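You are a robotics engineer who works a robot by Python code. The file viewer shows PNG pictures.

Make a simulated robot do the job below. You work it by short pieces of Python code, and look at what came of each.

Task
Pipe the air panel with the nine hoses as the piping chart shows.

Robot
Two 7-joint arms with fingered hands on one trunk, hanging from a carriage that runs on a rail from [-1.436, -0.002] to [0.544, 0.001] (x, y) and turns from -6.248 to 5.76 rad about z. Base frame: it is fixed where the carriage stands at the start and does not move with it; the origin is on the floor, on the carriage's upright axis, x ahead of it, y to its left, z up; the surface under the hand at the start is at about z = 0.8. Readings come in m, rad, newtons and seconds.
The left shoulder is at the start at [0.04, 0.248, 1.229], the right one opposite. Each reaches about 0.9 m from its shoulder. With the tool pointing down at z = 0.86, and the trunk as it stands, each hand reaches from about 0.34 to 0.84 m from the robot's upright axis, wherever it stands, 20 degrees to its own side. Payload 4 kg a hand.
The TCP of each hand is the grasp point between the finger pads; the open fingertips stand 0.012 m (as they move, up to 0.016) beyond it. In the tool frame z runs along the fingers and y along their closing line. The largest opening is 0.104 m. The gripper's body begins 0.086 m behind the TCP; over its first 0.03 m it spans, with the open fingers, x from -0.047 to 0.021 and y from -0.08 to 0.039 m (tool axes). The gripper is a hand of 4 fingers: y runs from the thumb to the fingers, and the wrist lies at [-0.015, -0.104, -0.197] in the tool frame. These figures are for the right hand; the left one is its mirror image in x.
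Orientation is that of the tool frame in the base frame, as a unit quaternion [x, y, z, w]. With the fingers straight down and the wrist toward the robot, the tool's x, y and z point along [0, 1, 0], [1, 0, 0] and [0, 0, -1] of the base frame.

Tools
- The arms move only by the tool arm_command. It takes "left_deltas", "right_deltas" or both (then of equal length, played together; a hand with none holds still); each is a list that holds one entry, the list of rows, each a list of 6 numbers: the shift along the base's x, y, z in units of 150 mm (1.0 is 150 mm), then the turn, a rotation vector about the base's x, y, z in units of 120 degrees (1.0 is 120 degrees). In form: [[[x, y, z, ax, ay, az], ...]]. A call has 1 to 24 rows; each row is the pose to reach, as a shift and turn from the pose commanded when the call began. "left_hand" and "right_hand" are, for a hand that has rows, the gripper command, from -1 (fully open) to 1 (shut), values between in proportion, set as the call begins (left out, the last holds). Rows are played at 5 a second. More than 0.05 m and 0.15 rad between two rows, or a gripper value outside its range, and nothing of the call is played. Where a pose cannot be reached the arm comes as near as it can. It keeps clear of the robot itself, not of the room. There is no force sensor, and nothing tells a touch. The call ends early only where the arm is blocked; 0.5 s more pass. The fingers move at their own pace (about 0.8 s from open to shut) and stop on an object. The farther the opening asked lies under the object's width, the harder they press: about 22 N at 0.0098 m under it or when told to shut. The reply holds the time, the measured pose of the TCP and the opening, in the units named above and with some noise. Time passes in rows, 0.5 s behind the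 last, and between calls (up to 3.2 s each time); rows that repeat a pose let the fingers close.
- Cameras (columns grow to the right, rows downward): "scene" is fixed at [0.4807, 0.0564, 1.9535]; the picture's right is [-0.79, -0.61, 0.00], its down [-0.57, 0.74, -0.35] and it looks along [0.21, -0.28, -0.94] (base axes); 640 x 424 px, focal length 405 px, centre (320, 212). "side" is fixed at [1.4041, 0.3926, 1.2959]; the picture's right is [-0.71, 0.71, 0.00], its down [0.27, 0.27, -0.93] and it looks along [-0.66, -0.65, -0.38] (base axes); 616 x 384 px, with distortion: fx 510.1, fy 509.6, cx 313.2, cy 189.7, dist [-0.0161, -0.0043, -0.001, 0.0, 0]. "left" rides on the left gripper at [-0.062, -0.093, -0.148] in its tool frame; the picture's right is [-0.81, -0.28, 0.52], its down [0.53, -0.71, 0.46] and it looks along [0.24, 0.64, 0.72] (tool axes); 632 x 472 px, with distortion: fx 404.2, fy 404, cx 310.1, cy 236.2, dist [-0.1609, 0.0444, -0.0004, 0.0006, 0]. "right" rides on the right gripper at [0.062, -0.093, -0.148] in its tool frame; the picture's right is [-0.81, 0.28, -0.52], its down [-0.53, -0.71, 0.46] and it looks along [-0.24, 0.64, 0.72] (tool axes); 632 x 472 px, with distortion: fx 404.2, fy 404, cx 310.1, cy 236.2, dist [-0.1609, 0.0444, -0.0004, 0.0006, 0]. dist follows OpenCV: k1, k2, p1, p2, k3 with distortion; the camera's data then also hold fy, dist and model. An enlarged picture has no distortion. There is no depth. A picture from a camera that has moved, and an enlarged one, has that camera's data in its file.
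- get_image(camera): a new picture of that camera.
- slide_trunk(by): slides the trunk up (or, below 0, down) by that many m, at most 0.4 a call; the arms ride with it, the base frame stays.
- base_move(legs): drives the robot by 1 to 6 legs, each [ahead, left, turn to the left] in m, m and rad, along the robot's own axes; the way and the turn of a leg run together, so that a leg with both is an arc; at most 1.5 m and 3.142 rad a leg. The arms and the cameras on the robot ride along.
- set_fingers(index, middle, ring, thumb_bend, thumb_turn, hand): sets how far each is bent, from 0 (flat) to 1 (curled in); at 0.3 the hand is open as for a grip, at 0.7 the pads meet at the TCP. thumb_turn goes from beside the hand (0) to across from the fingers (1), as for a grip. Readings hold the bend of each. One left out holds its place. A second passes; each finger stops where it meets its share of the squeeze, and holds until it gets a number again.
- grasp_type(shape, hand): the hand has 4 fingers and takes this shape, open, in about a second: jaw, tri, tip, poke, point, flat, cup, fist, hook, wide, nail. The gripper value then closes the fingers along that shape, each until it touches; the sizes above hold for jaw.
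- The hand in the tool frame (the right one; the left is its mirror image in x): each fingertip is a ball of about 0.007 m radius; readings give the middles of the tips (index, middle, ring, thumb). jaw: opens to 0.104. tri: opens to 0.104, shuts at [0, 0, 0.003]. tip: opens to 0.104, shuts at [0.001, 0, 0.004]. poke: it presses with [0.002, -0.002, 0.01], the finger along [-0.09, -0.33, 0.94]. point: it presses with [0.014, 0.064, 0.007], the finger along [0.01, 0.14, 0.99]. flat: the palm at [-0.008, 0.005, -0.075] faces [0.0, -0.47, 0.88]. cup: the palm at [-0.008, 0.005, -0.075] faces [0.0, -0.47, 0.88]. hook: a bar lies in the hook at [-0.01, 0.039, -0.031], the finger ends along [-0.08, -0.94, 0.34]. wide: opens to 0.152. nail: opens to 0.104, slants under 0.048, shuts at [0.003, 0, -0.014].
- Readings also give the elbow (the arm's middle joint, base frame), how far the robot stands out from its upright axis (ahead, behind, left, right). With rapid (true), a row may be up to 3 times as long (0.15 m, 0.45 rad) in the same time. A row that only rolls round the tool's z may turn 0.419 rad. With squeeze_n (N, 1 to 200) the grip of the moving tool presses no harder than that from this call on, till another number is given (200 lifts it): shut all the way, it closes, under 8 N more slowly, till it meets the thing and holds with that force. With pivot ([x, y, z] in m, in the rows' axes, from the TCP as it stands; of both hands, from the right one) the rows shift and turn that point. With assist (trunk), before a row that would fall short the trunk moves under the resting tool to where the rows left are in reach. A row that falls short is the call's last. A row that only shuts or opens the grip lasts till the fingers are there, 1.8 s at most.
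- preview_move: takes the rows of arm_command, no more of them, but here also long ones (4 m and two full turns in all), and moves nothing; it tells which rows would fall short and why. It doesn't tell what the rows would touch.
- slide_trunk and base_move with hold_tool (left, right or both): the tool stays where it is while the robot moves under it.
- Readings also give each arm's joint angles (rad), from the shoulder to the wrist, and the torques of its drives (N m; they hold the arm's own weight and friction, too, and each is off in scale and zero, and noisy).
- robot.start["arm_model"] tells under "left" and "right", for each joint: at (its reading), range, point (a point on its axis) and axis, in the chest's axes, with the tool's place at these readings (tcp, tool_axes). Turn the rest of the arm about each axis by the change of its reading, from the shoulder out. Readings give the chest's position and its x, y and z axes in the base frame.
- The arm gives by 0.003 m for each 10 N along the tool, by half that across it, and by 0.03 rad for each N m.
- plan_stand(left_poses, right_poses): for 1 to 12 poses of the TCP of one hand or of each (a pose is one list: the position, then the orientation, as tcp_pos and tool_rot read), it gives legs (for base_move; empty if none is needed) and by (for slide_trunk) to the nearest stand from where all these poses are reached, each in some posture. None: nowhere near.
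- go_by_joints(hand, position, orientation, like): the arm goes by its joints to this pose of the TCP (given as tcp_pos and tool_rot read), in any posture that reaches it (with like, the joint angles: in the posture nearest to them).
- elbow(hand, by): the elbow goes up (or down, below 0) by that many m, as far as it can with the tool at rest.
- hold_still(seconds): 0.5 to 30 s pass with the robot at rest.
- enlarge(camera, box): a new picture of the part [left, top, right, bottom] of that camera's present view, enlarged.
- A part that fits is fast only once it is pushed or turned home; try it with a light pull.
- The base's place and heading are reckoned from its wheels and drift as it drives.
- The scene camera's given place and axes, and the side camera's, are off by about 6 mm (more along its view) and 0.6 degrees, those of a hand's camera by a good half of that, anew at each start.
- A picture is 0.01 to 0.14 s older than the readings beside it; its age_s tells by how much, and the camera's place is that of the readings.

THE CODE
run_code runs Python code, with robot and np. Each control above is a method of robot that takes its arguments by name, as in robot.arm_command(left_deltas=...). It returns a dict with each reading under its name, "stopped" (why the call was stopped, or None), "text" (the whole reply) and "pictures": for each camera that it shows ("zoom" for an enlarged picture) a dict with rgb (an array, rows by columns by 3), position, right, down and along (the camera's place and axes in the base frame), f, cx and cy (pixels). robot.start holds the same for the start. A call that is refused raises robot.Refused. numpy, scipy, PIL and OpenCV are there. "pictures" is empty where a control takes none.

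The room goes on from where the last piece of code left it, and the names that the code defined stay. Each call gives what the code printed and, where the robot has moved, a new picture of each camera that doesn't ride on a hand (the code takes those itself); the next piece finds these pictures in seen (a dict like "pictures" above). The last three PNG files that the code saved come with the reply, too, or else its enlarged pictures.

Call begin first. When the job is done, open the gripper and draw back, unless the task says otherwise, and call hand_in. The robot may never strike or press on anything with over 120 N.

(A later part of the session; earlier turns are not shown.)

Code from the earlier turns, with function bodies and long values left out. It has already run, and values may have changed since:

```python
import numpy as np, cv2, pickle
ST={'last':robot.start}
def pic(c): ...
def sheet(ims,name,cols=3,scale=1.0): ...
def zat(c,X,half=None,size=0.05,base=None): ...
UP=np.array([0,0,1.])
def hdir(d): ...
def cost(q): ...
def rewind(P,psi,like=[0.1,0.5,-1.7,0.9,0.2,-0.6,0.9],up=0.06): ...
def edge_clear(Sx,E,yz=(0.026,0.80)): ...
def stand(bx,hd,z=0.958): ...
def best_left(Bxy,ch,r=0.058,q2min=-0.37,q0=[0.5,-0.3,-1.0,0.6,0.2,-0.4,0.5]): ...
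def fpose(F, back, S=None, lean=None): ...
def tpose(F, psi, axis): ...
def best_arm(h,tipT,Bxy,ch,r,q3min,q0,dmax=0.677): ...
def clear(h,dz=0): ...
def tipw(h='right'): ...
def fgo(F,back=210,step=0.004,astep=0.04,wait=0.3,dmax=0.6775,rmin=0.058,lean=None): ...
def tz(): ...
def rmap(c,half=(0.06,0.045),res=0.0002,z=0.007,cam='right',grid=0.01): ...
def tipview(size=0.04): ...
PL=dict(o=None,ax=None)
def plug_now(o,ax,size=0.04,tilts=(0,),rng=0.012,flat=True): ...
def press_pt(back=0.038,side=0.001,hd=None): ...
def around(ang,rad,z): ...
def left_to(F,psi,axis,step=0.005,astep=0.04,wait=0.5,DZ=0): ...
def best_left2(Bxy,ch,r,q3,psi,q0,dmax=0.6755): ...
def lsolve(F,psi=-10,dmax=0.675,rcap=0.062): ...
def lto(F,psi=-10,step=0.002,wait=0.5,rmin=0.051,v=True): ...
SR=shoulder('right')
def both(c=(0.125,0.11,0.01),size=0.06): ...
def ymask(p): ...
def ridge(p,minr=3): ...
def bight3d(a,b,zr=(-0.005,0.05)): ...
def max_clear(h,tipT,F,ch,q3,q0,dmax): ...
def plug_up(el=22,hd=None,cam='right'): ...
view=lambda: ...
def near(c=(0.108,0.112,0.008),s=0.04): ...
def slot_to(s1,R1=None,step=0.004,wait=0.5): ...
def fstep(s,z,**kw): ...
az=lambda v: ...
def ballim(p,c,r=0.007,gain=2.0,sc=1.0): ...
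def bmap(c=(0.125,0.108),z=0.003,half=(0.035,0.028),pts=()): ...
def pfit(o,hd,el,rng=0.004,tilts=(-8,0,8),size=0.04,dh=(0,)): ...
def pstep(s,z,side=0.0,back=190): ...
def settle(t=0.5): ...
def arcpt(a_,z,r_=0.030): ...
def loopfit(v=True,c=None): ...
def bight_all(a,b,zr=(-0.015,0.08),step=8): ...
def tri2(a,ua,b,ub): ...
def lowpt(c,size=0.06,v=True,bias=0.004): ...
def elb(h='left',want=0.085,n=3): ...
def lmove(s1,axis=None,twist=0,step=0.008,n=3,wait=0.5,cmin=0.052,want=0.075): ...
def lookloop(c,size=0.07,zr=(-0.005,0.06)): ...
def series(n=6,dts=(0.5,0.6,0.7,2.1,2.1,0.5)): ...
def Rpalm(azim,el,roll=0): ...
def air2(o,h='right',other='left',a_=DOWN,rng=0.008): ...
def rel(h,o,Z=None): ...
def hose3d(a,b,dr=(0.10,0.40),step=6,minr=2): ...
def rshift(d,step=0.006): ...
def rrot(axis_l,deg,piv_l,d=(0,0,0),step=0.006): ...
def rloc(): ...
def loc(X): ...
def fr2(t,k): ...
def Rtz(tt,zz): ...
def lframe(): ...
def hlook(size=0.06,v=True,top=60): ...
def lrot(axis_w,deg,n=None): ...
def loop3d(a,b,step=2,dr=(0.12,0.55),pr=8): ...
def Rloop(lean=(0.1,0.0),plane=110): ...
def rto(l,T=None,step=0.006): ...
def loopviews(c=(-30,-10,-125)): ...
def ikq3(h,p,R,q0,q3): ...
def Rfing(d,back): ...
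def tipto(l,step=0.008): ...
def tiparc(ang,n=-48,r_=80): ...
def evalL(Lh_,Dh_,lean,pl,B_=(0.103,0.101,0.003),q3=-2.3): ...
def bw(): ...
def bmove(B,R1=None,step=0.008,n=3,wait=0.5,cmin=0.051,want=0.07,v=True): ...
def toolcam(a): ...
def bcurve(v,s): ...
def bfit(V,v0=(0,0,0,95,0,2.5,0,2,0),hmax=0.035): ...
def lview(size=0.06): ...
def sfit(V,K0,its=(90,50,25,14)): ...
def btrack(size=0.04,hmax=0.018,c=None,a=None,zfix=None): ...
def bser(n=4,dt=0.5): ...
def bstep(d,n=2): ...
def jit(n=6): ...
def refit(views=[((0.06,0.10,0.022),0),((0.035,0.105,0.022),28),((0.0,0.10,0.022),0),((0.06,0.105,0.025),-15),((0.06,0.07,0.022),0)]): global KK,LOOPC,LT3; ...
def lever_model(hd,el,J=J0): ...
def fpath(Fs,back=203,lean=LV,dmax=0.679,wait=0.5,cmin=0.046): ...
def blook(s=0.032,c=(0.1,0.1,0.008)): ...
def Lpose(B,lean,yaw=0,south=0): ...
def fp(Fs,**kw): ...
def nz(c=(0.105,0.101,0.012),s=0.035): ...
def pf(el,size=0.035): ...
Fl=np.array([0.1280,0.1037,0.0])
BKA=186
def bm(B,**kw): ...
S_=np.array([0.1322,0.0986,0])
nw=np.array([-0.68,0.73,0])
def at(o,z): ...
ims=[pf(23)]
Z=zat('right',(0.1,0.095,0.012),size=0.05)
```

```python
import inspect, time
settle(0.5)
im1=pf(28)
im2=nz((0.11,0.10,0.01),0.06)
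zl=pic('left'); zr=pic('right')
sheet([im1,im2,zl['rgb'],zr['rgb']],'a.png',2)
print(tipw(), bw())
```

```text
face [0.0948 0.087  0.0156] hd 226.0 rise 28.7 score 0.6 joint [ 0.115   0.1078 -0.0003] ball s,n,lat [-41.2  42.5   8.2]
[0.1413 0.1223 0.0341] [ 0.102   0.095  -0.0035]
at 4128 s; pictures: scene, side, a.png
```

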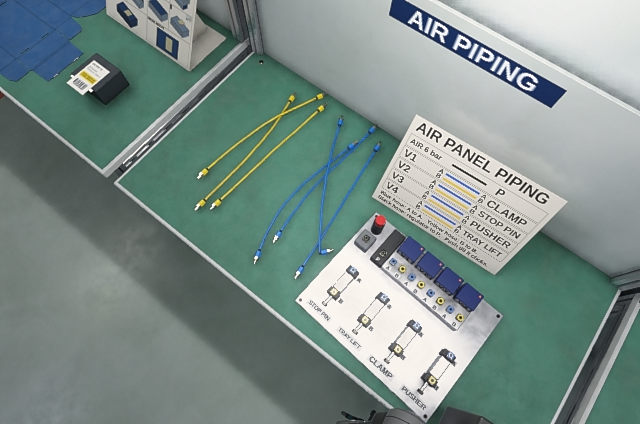

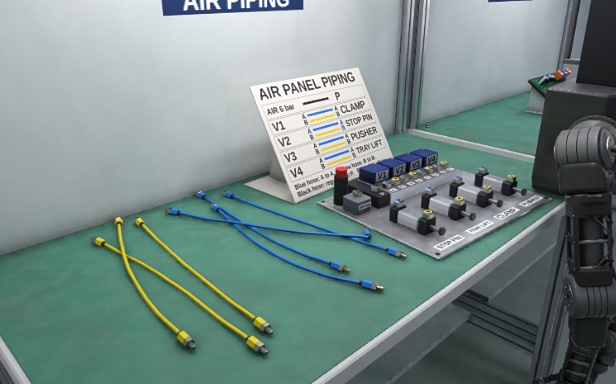

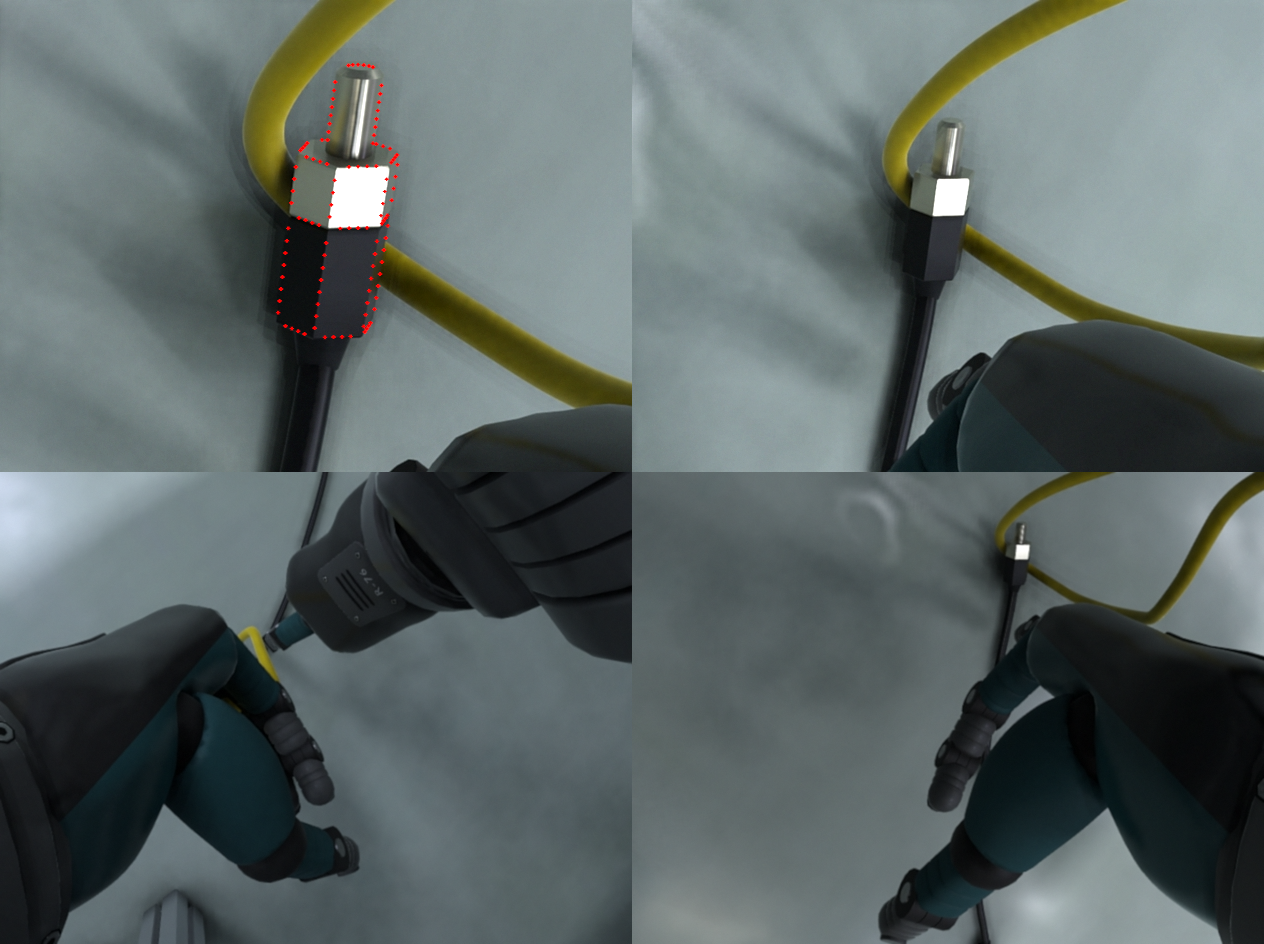

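```python
fp([(0.135,0.120,0.027),(0.129,0.118,0.022),(0.124,0.116,0.018),(0.1225,0.1145,0.015)],dmax=0.680)
im1=pf(28); im2=nz((0.108,0.10,0.01),0.035)
sheet([im1,im2],'a.png',2)
```

```text
tip [0.1228 0.1145 0.0168] 0.0537 0.9564999999999999 0.36 [2.57, -2.02]
face [0.0986 0.0859 0.0169] hd 227.0 rise 30.7 score 0.62 joint [0.1179 0.1067 0.0001] ball s,n,lat [-33.   17.3  -2. ]
at 4129 s; pictures: scene, side, a.png
```

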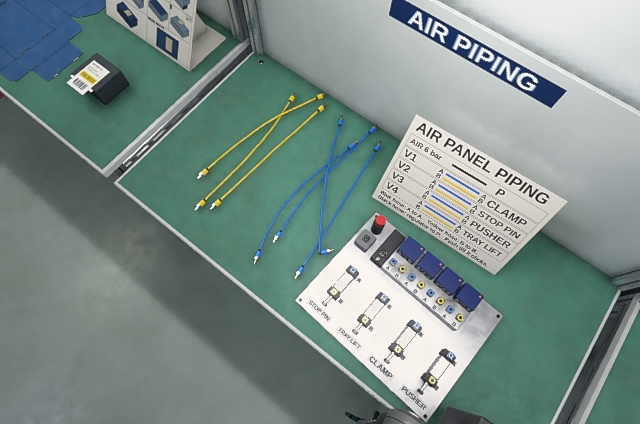

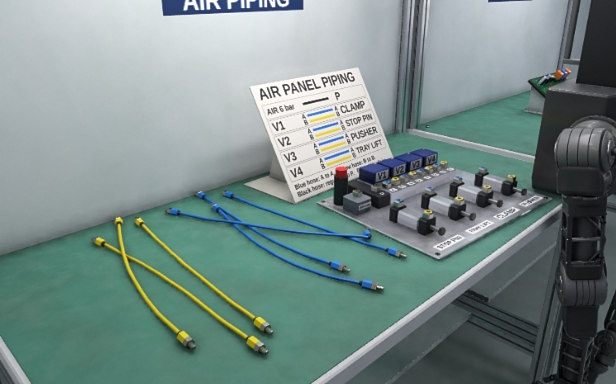

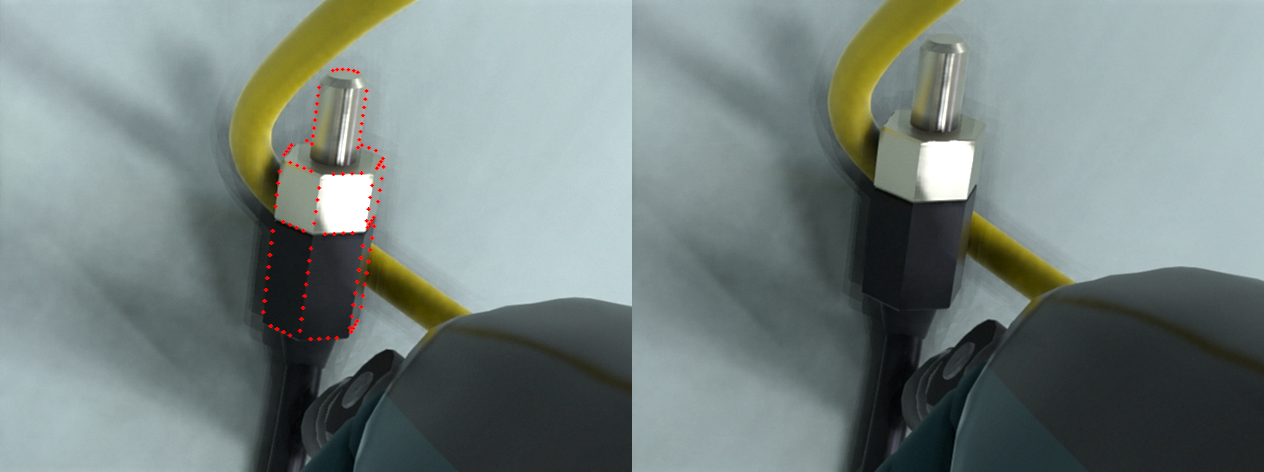

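```python
P0=np.array([0.1240,0.1128,0.0138]); dd=hdir(226)
fp([P0+UP*0.0006,P0],dmax=0.680)
im0=nz((0.108,0.10,0.01),0.035)
ims=[im0]
for k in (0.003,0.005,0.007):
    fp([P0+dd*(k-0.001),P0+dd*k],dmax=0.680)
    ims.append(pf(30))
sheet(ims,'a.png',2)
```

```text
tip [0.1236 0.1127 0.0147] 0.0537 0.9564999999999999 0.367 [2.65, -0.96]
tip [0.1225 0.1102 0.0147] 0.0523 0.9564999999999999 0.333 [3.14, -1.8]
face [0.0973 0.0875 0.0169] hd 226.7 rise 29.3 score 0.61 joint [0.117  0.1084 0.0007] ball s,n,lat [-30.9  13.9   2. ]
tip [0.1208 0.1083 0.0142] 0.051 0.9564999999999999 0.33 [2.65, -2.18]
face [0.0969 0.0861 0.0186] hd 226.0 rise 28.6 score 0.62 joint [0.1171 0.107  0.0028] ball s,n,lat [-31.2  11.6   0.9]
tip [0.1204 0.1084 0.0144] 0.0517 0.9564999999999999 0.332 [2.31, -1.84]
face [0.0917 0.0822 0.0183] hd 221.7 rise 26.8 score 0.65 joint [0.1137 0.1018 0.0034] ball s,n,lat [-35.5  12.9  -0.9]
at 4134 s; pictures: scene, side, a.png
```

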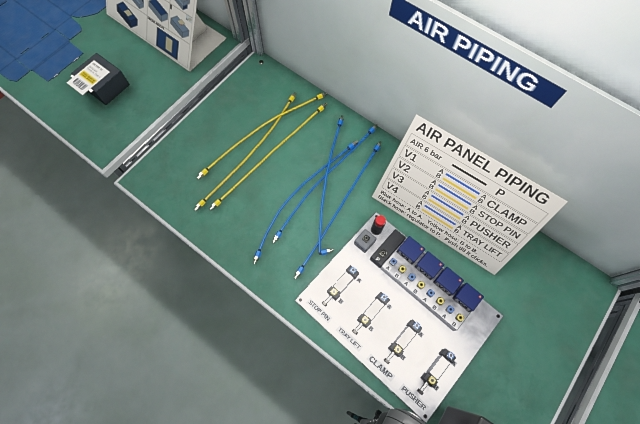

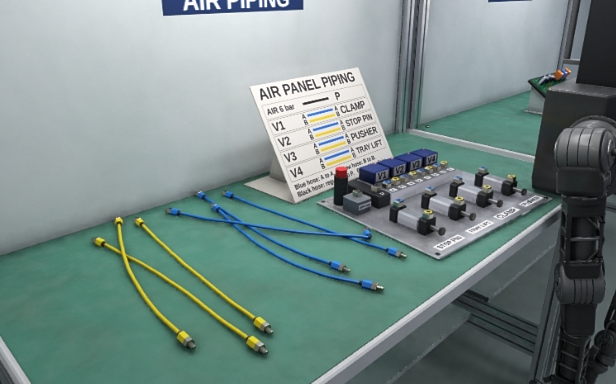

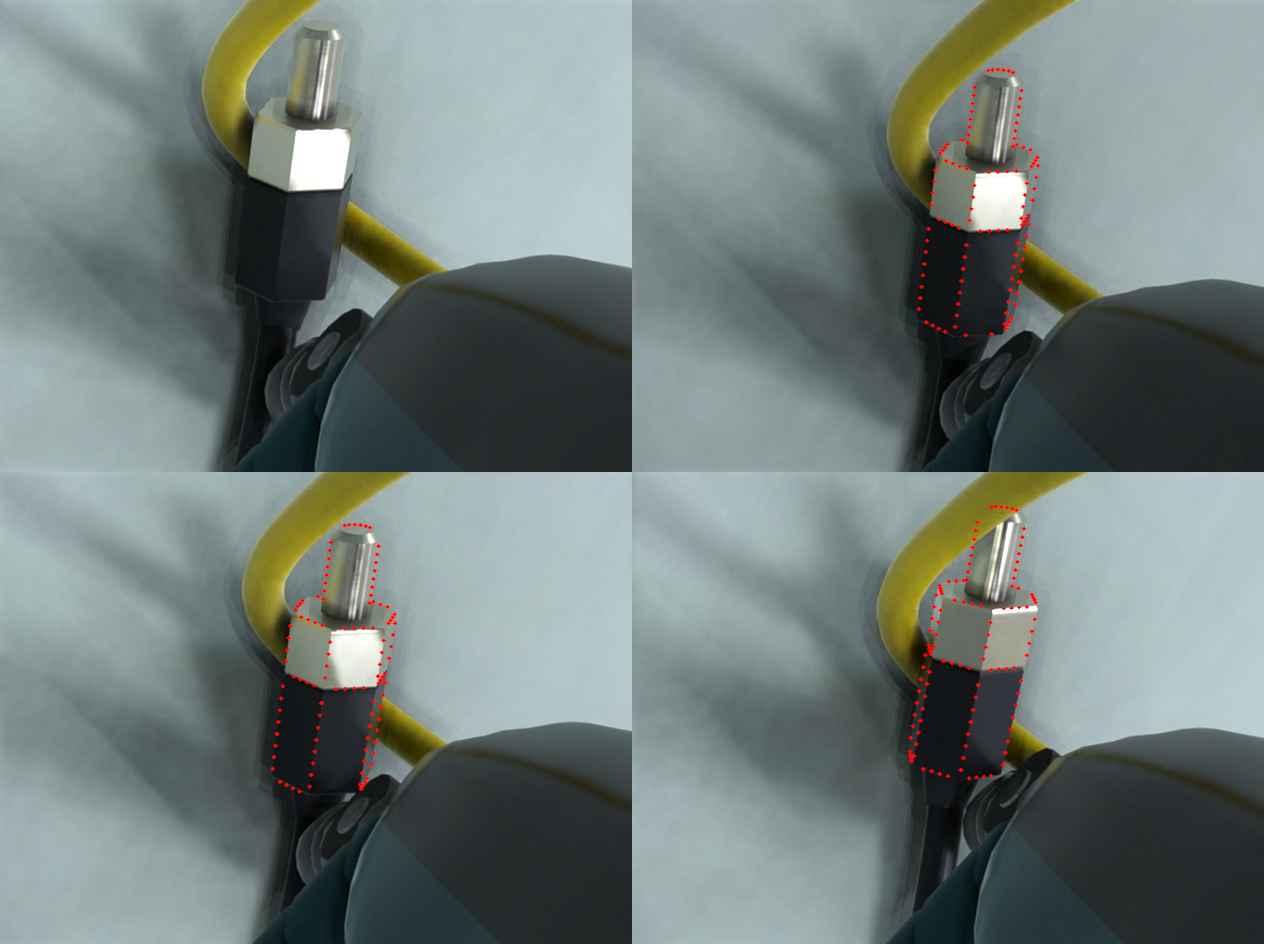

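```python
settle(1.0)
im1=pf(27)
o=PL['o']; a=PL['ax']
m=bmap(c=(0.105,0.095),z=0.003,half=(0.03,0.028),pts=[(o-a*s)[:2] for s in (0,0.013,0.026,0.033)])
sheet([im1,np.clip(np.array(m,float)*1.3,0,255)],'a.png',2)
```

```text
face [0.0948 0.0835 0.0212] hd 219.3 rise 38.0 score 0.67 joint [0.1149 0.1    0.0008] ball s,n,lat [-31.5  15.3  -3.4]
at 4135 s; pictures: scene, side, a.png
```

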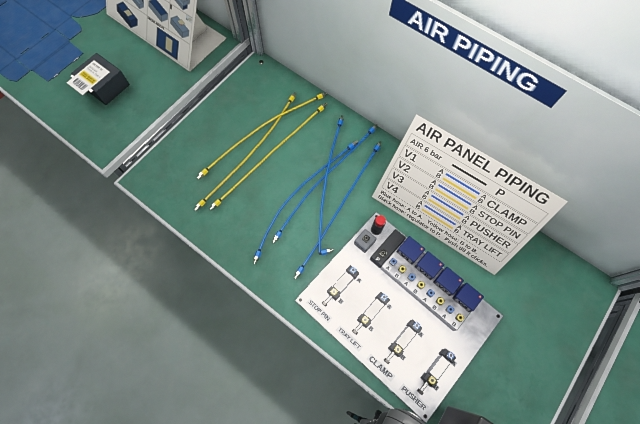

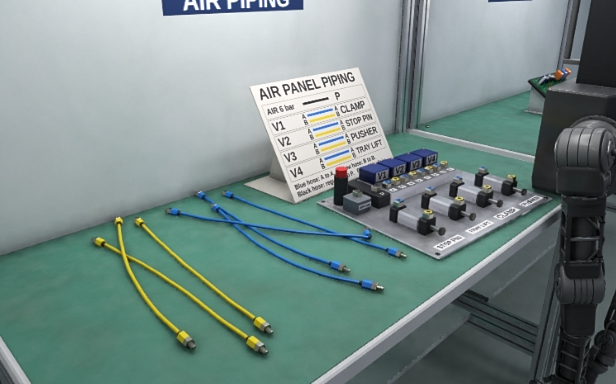

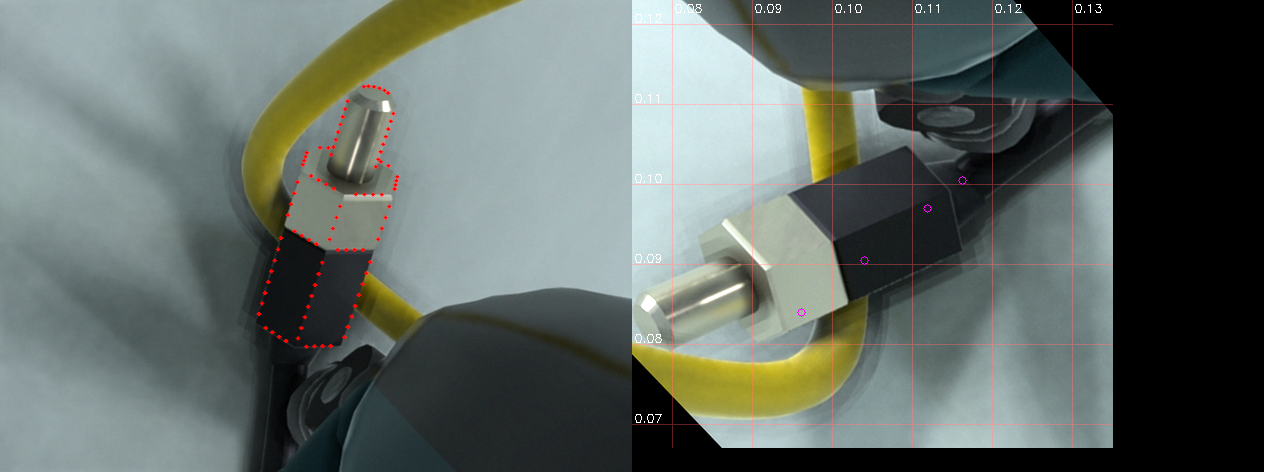

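```python
Bc=np.array([0.101,0.0885,0]); dd=hdir(219)
for ln in ([0,-0.10,0],[-0.08,-0.1,0],[-0.14,-0.08,0],[-0.2,-0.08,0]):
    print(ln,[round(fpose(Bc+dd*h+UP*z,BKA,SR,ln)[2],4) for h,z in ((-0.016,0.027),(0,0.0265),(0.01,0.0235),(0.02,0.021))], np.round(fpose(Bc+UP*0.0265,BKA,SR,ln)[0],4))
fp([(0.1205,0.109,0.017),(0.1205,0.107,0.022),(0.120,0.104,0.027)],dmax=0.680)
im0=pf(38)
print(SR, clear('right'))
sheet([im0,nz((0.10,0.095,0.02),0.07)],'a.png',2)
```

```text
[0, -0.1, 0] [np.float64(0.6667), np.float64(0.6684), np.float64(0.6723), np.float64(0.6758)] [0.1941 0.0905 0.0817]
[-0.08, -0.1, 0] [np.float64(0.6678), np.float64(0.6696), np.float64(0.6734), np.float64(0.6769)] [0.1981 0.0902 0.0743]
[-0.14, -0.08, 0] [np.float64(0.6695), np.float64(0.6712), np.float64(0.6751), np.float64(0.6785)] [0.2007 0.0891 0.0687]
[-0.2, -0.08, 0] [np.float64(0.6729), np.float64(0.6746), np.float64(0.6785), np.float64(0.6819)] [0.2029 0.089  0.0631]
tip [0.1207 0.1027 0.028 ] 0.0631 0.9564999999999999 0.604 [3.95, -0.48]
face [0.0949 0.0848 0.023 ] hd 219.5 rise 38.7 score 0.64 joint [0.1148 0.1012 0.0024] ball s,n,lat [-22.1  22.9   1.1]
[0.2332 0.0563 0.958 ] 0.0631
at 4137 s; pictures: scene, side, a.png
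```

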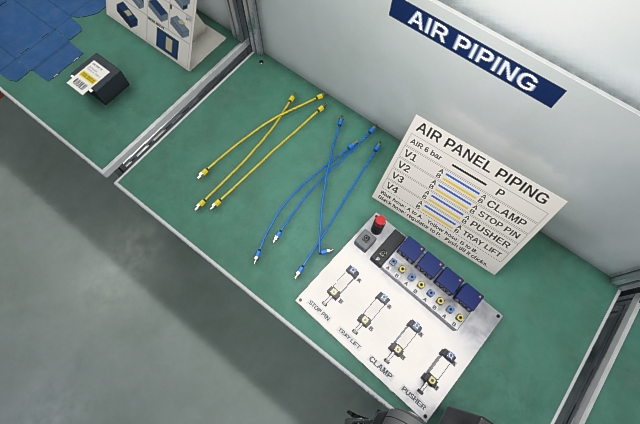

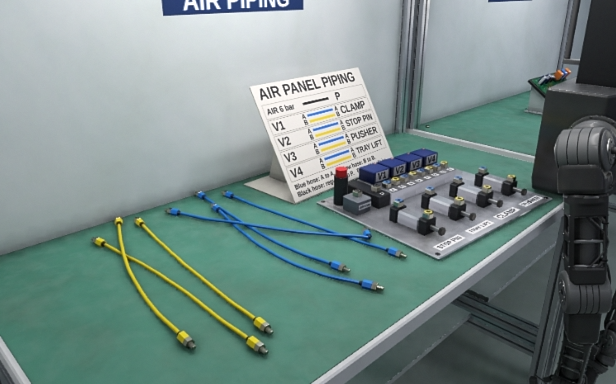

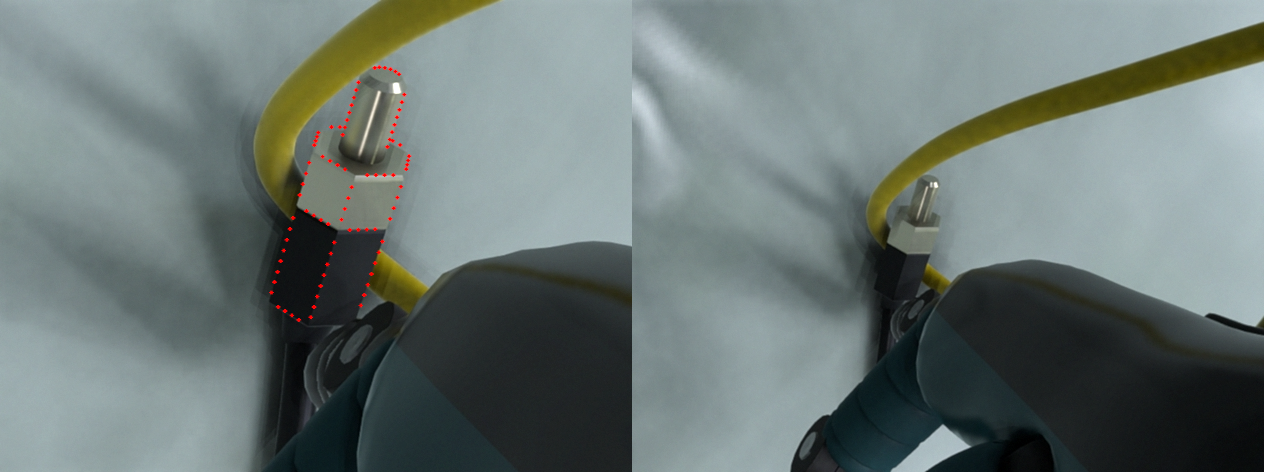

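```python
Bc=np.array([0.101,0.0892,0]); dd=hdir(219.5)
for ln in ([-0.05,-0.095,0],[-0.10,-0.09,0],[-0.14,-0.08,0]):
    LN=ln; fp([Bc+dd*(-0.02)+UP*0.027],dmax=0.680,wait=0.5)
ims=[]
for h,z,el in ((-0.012,0.027,36),(-0.008,0.027,25),(-0.004,0.027,15),(0.0,0.0268,5)):
    fp([Bc+dd*(h-0.002)+UP*z,Bc+dd*h+UP*z],dmax=0.680)
    ims.append(pf(el))
sheet(ims,'a.png',2)
```

```text
tip [0.1159 0.101  0.0277] 0.0612 0.9564999999999999 0.593 [3.66, 0.02]
tip [0.1173 0.0996 0.0288] 0.0604 0.9564999999999999 0.59 [2.97, -0.49]
tip [0.1181 0.1007 0.0289] 0.0578 0.9564999999999999 0.55 [3.06, -0.11]
tip [0.112  0.0957 0.028 ] 0.0572 0.9564999999999999 0.552 [2.7, -0.88]
face [0.0951 0.084  0.0224] hd 217.1 rise 36.8 score 0.68 joint [0.1162 0.1    0.0026] ball s,n,lat [-13.1  15.6  -1.1]
tip [0.1062 0.0934 0.0284] 0.0556 0.9564999999999999 0.534 [1.95, 0.05]
face [0.0943 0.0852 0.0174] hd 214.5 rise 15.1 score 0.53 joint [0.1205 0.1032 0.0088] ball s,n,lat [-12.8  13.3  -0.2]
tip [0.104  0.0908 0.0278] 0.0541 0.9564999999999999 0.539 [2.05, -0.8]
face [0.0874 0.0848 0.0141] hd 219.3 rise 11.8 score 0.48 joint [0.1124 0.1052 0.0074] ball s,n,lat [-14.4  16.1   5.2]
tip [0.1021 0.0888 0.0282] 0.0532 0.9564999999999999 0.529 [2.61, -0.4]
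face [0.0851 0.0852 0.0149] hd 217.2 rise 6.6 score 0.34 joint [0.1112 0.105  0.0111] ball s,n,lat [-13.6  13.5   6.4]
at 4147 s; pictures: scene, side, a.png
```

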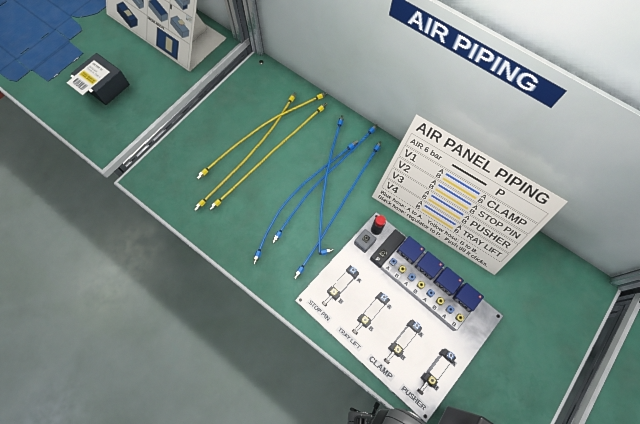

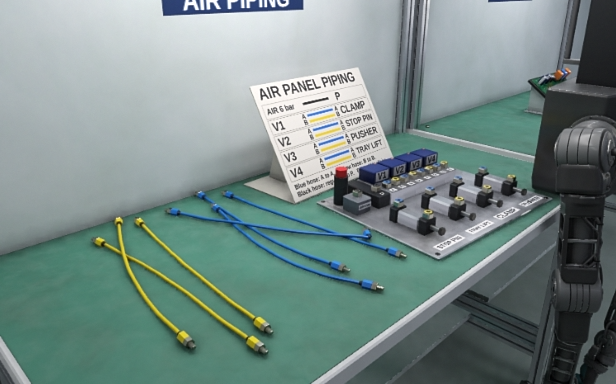

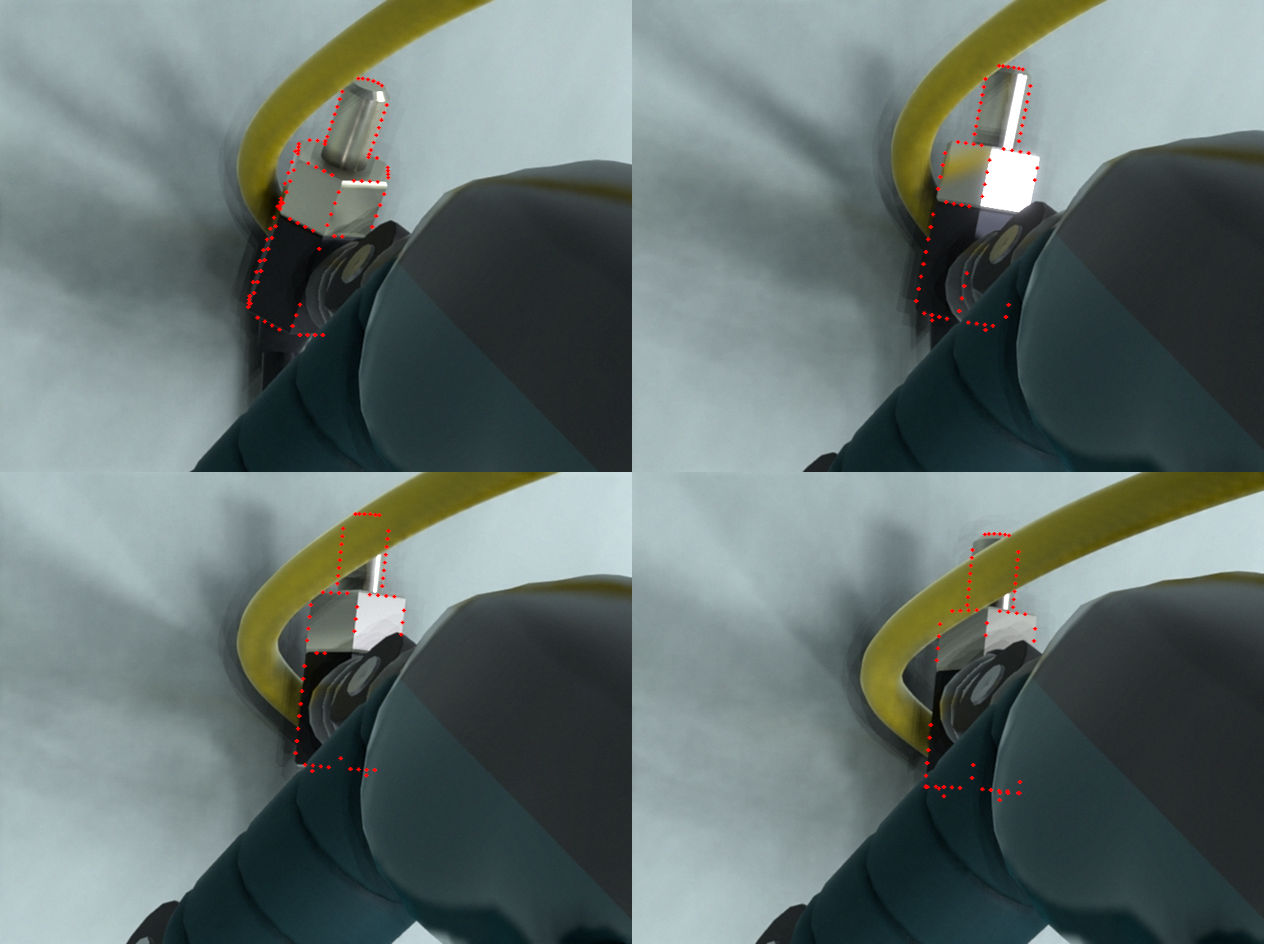

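```python
settle(0.5)
m=bmap(c=(0.100,0.092),z=0.003,half=(0.035,0.028),pts=[tipw()[:2]])
zl=zat('left',(0.1,0.092,0.012),size=0.04)
sheet([nz((0.095,0.09,0.012),0.035),np.clip(np.array(m,float)*1.2,0,255),np.clip(zl['rgb']*1.6,0,255),nz((0.10,0.08,0.04),0.10)],'a.png',2)
```

```text
at 4149 s; pictures: scene, side, a.png
```

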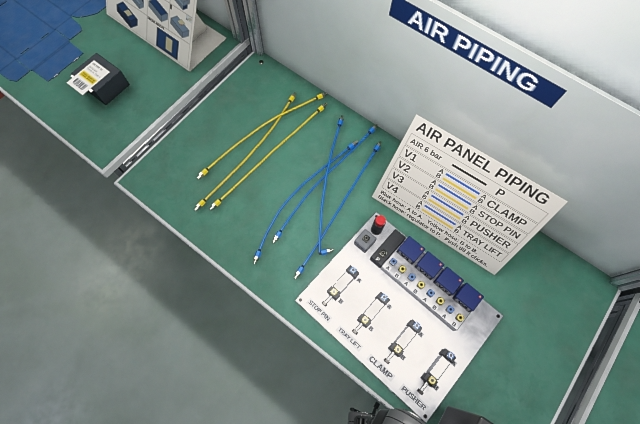

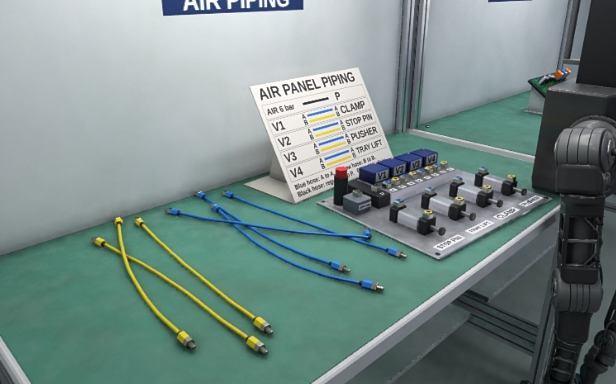

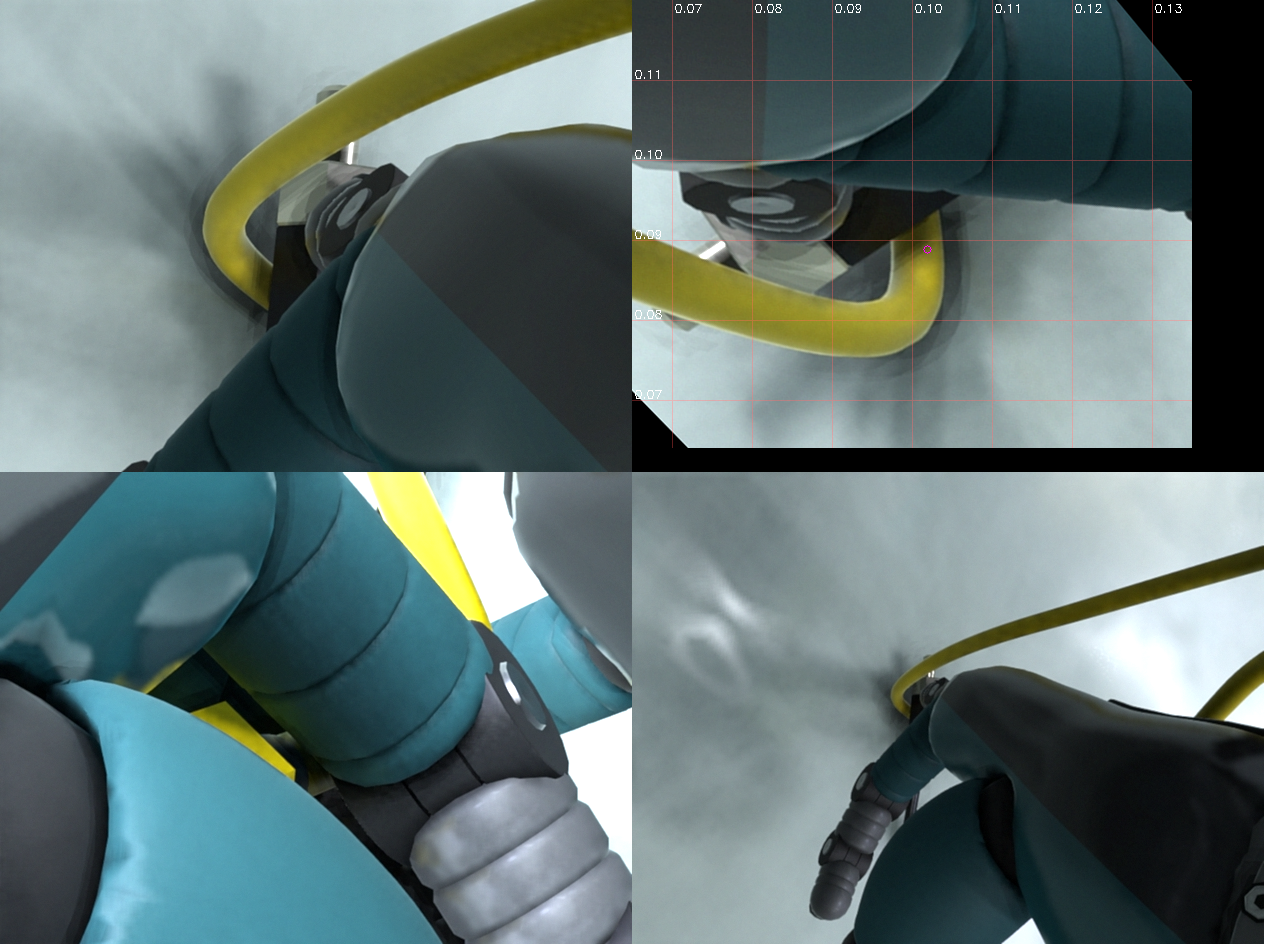

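```python
ims=[]
fp([Bc+UP*0.029,Bc+UP*0.032],dmax=0.680)
ims.append(pf(0))
fp([Bc+np.array([0.004,0,0.034]),Bc+np.array([0.010,0.002,0.036]),Bc+np.array([0.018,0.006,0.036]),Bc+np.array([0.026,0.014,0.035])],dmax=0.680)
ims.append(nz((0.097,0.092,0.012),0.035))
ims.append(pf(PL['el']))
m=bmap(c=(0.100,0.092),z=0.003,half=(0.035,0.028),pts=[(PL['o']-PL['ax']*s)[:2] for s in (0,0.013,0.026,0.033)])
ims.append(np.clip(np.array(m,float)*1.2,0,255))
sheet(ims,'a.png',2)
```

```text
tip [0.1018 0.0896 0.0328] 0.0566 0.9564999999999999 0.602 [2.84, 0.38]
face [0.0827 0.0863 0.0068] hd 213.1 rise -0.6 score 0.48 joint [0.1103 0.1043 0.0071] ball s,n,lat [-17.2  25.1   7.6]
tip [0.1271 0.1018 0.0365] 0.0618 0.9564999999999999 0.682 [2.84, 0.47]
face [0.0841 0.0866 0.0109] hd 218.7 rise 8.5 score 0.6 joint [0.1095 0.107  0.006 ] ball s,n,lat [-39.8  30.4  13.9]
at 4152 s; pictures: scene, side, a.png
```

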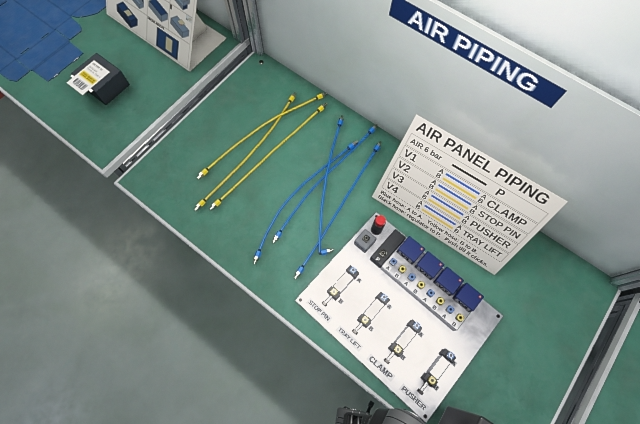

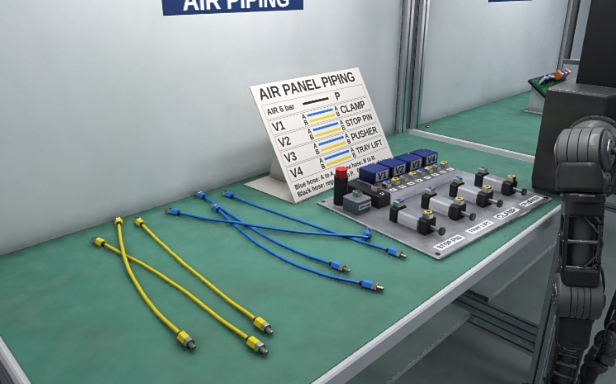

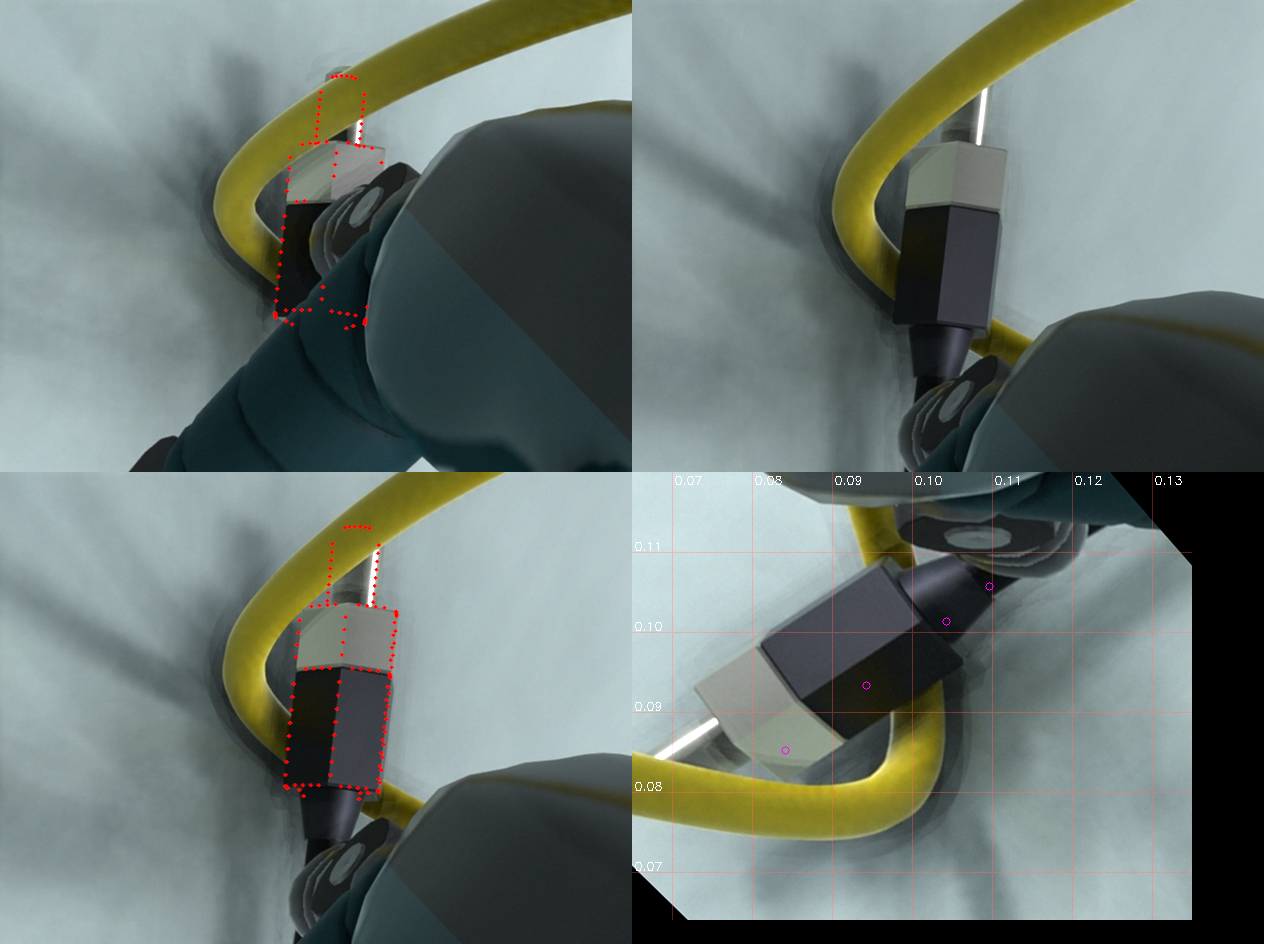

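```python
dd=hdir(218); P0=np.array([0.1128,0.1085,0.0235])
fp([(0.121,0.107,0.032),(0.116,0.109,0.027),P0],dmax=0.680)
ims=[pf(5)]
for k in (0.004,0.007,0.010):
    fp([P0+dd*(k-0.0015)-UP*0.0003,P0+dd*k-UP*0.0005],dmax=0.680)
    ims.append(pf(3))
sheet(ims,'a.png',2)
```

```text
tip [0.1136 0.1084 0.0241] 0.0567 0.9564999999999999 0.482 [2.51, -0.53]
face [0.0833 0.0839 0.0122] hd 218.5 rise 8.3 score 0.59 joint [0.1089 0.1042 0.0074] ball s,n,lat [-36.3  16.7  -0.9]
tip [0.1105 0.105  0.025 ] 0.0563 0.9564999999999999 0.464 [2.47, -0.39]
face [0.0851 0.0864 0.0116] hd 219.2 rise 9.8 score 0.59 joint [0.1103 0.1069 0.006 ] ball s,n,lat [-29.1  16.6   0.3]
tip [0.108 0.104 0.024] 0.0539 0.9564999999999999 0.463 [2.15, -1.13]
face [0.0819 0.0821 0.0133] hd 218.9 rise 4.6 score 0.62 joint [0.1075 0.1027 0.0106] ball s,n,lat [-32.8  12.4  -1.2]
tip [0.1057 0.1028 0.0242] 0.0541 0.9564999999999999 0.461 [2.05, -0.94]
face [0.0769 0.0829 0.0107] hd 216.3 rise 3.3 score 0.62 joint [0.1034 0.1024 0.0088] ball s,n,lat [-33.4  14.2   0.9]
at 4158 s; pictures: scene, side, a.png
```

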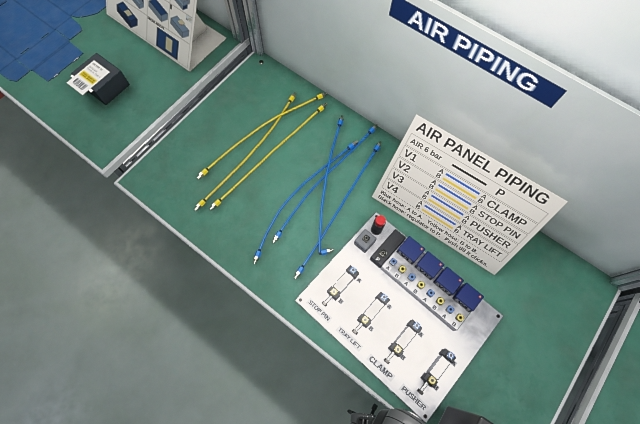

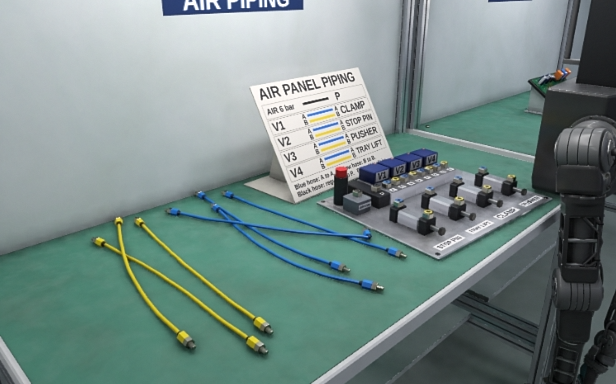

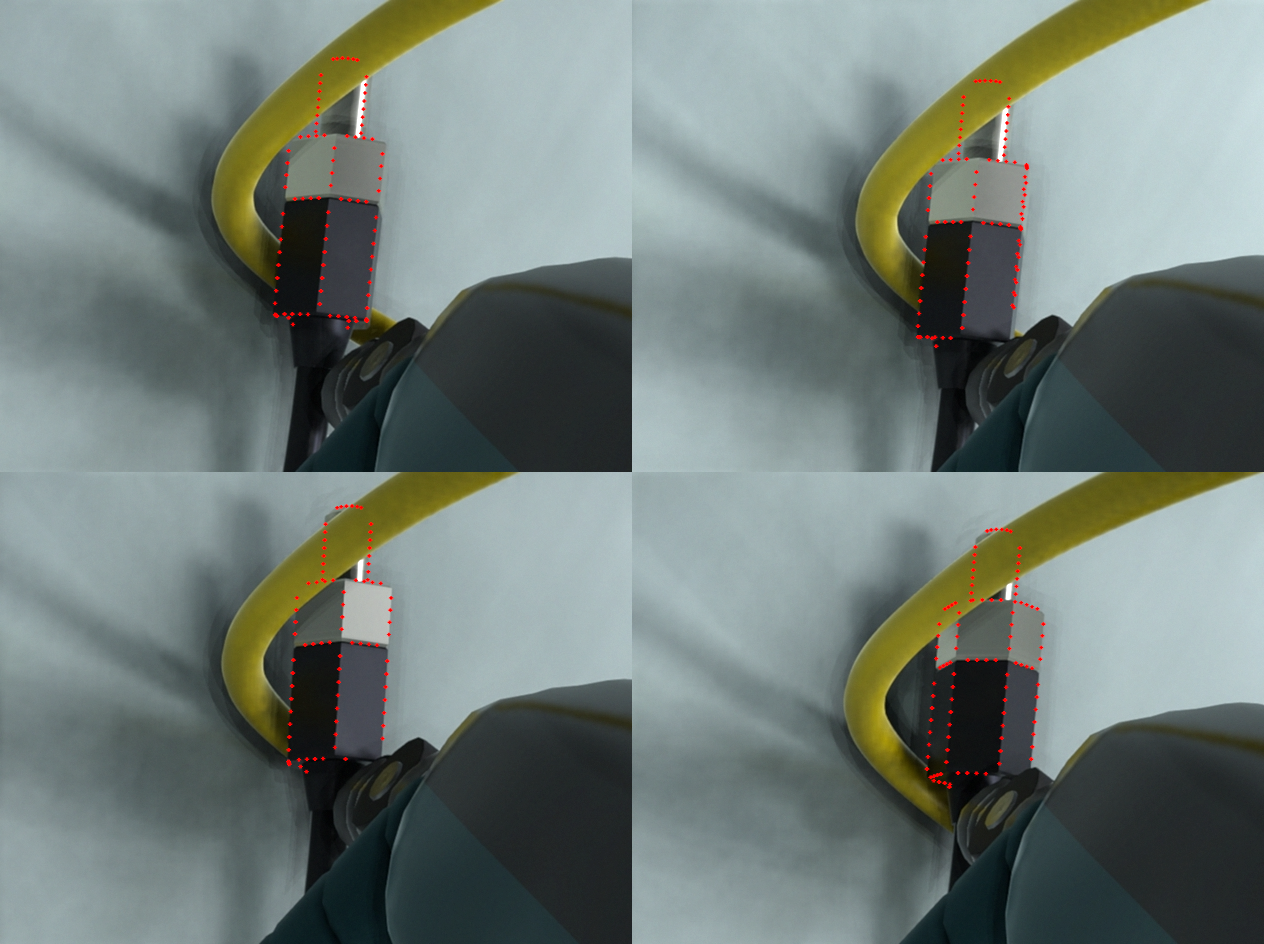

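```python
ims=[]
fp([P0+dd*0.011-UP*0.002,P0+dd*0.0125-UP*0.0035],dmax=0.680); ims.append(pf(-2))
fp([P0+dd*0.014-UP*0.004,P0+dd*0.0155-UP*0.004,P0+dd*0.017-UP*0.004],dmax=0.680); ims.append(pf(-4))
fp([P0+dd*0.0185-UP*0.004,P0+dd*0.020-UP*0.004,P0+dd*0.0215-UP*0.004],dmax=0.680); ims.append(pf(-4))
ims.append(nz((0.10,0.08,0.04),0.10))
sheet(ims,'a.png',2)
```

```text
tip [0.1035 0.1007 0.0208] 0.0508 0.9564999999999999 0.354 [2.26, -0.82]
face [0.0732 0.081  0.0101] hd 215.4 rise -2.1 score 0.49 joint [0.1    0.1001 0.0113] ball s,n,lat [-36.1   8.6   1.1]
tip [0.1011 0.0987 0.0184] 0.0494 0.9564999999999999 0.328 [3.0, -1.1]
face [0.0678 0.0761 0.0092] hd 214.8 rise -4.1 score 0.57 joint [0.0948 0.0949 0.0115] ball s,n,lat [-39.2   7.6   0. ]
tip [0.0966 0.0946 0.0205] 0.0487 0.9564999999999999 0.325 [1.98, -1.84]
face [0.0702 0.0774 0.0069] hd 214.7 rise -4.1 score 0.56 joint [0.0972 0.0961 0.0093] ball s,n,lat [-32.1  10.3  -0.1]
at 4164 s; pictures: scene, side, a.png
```

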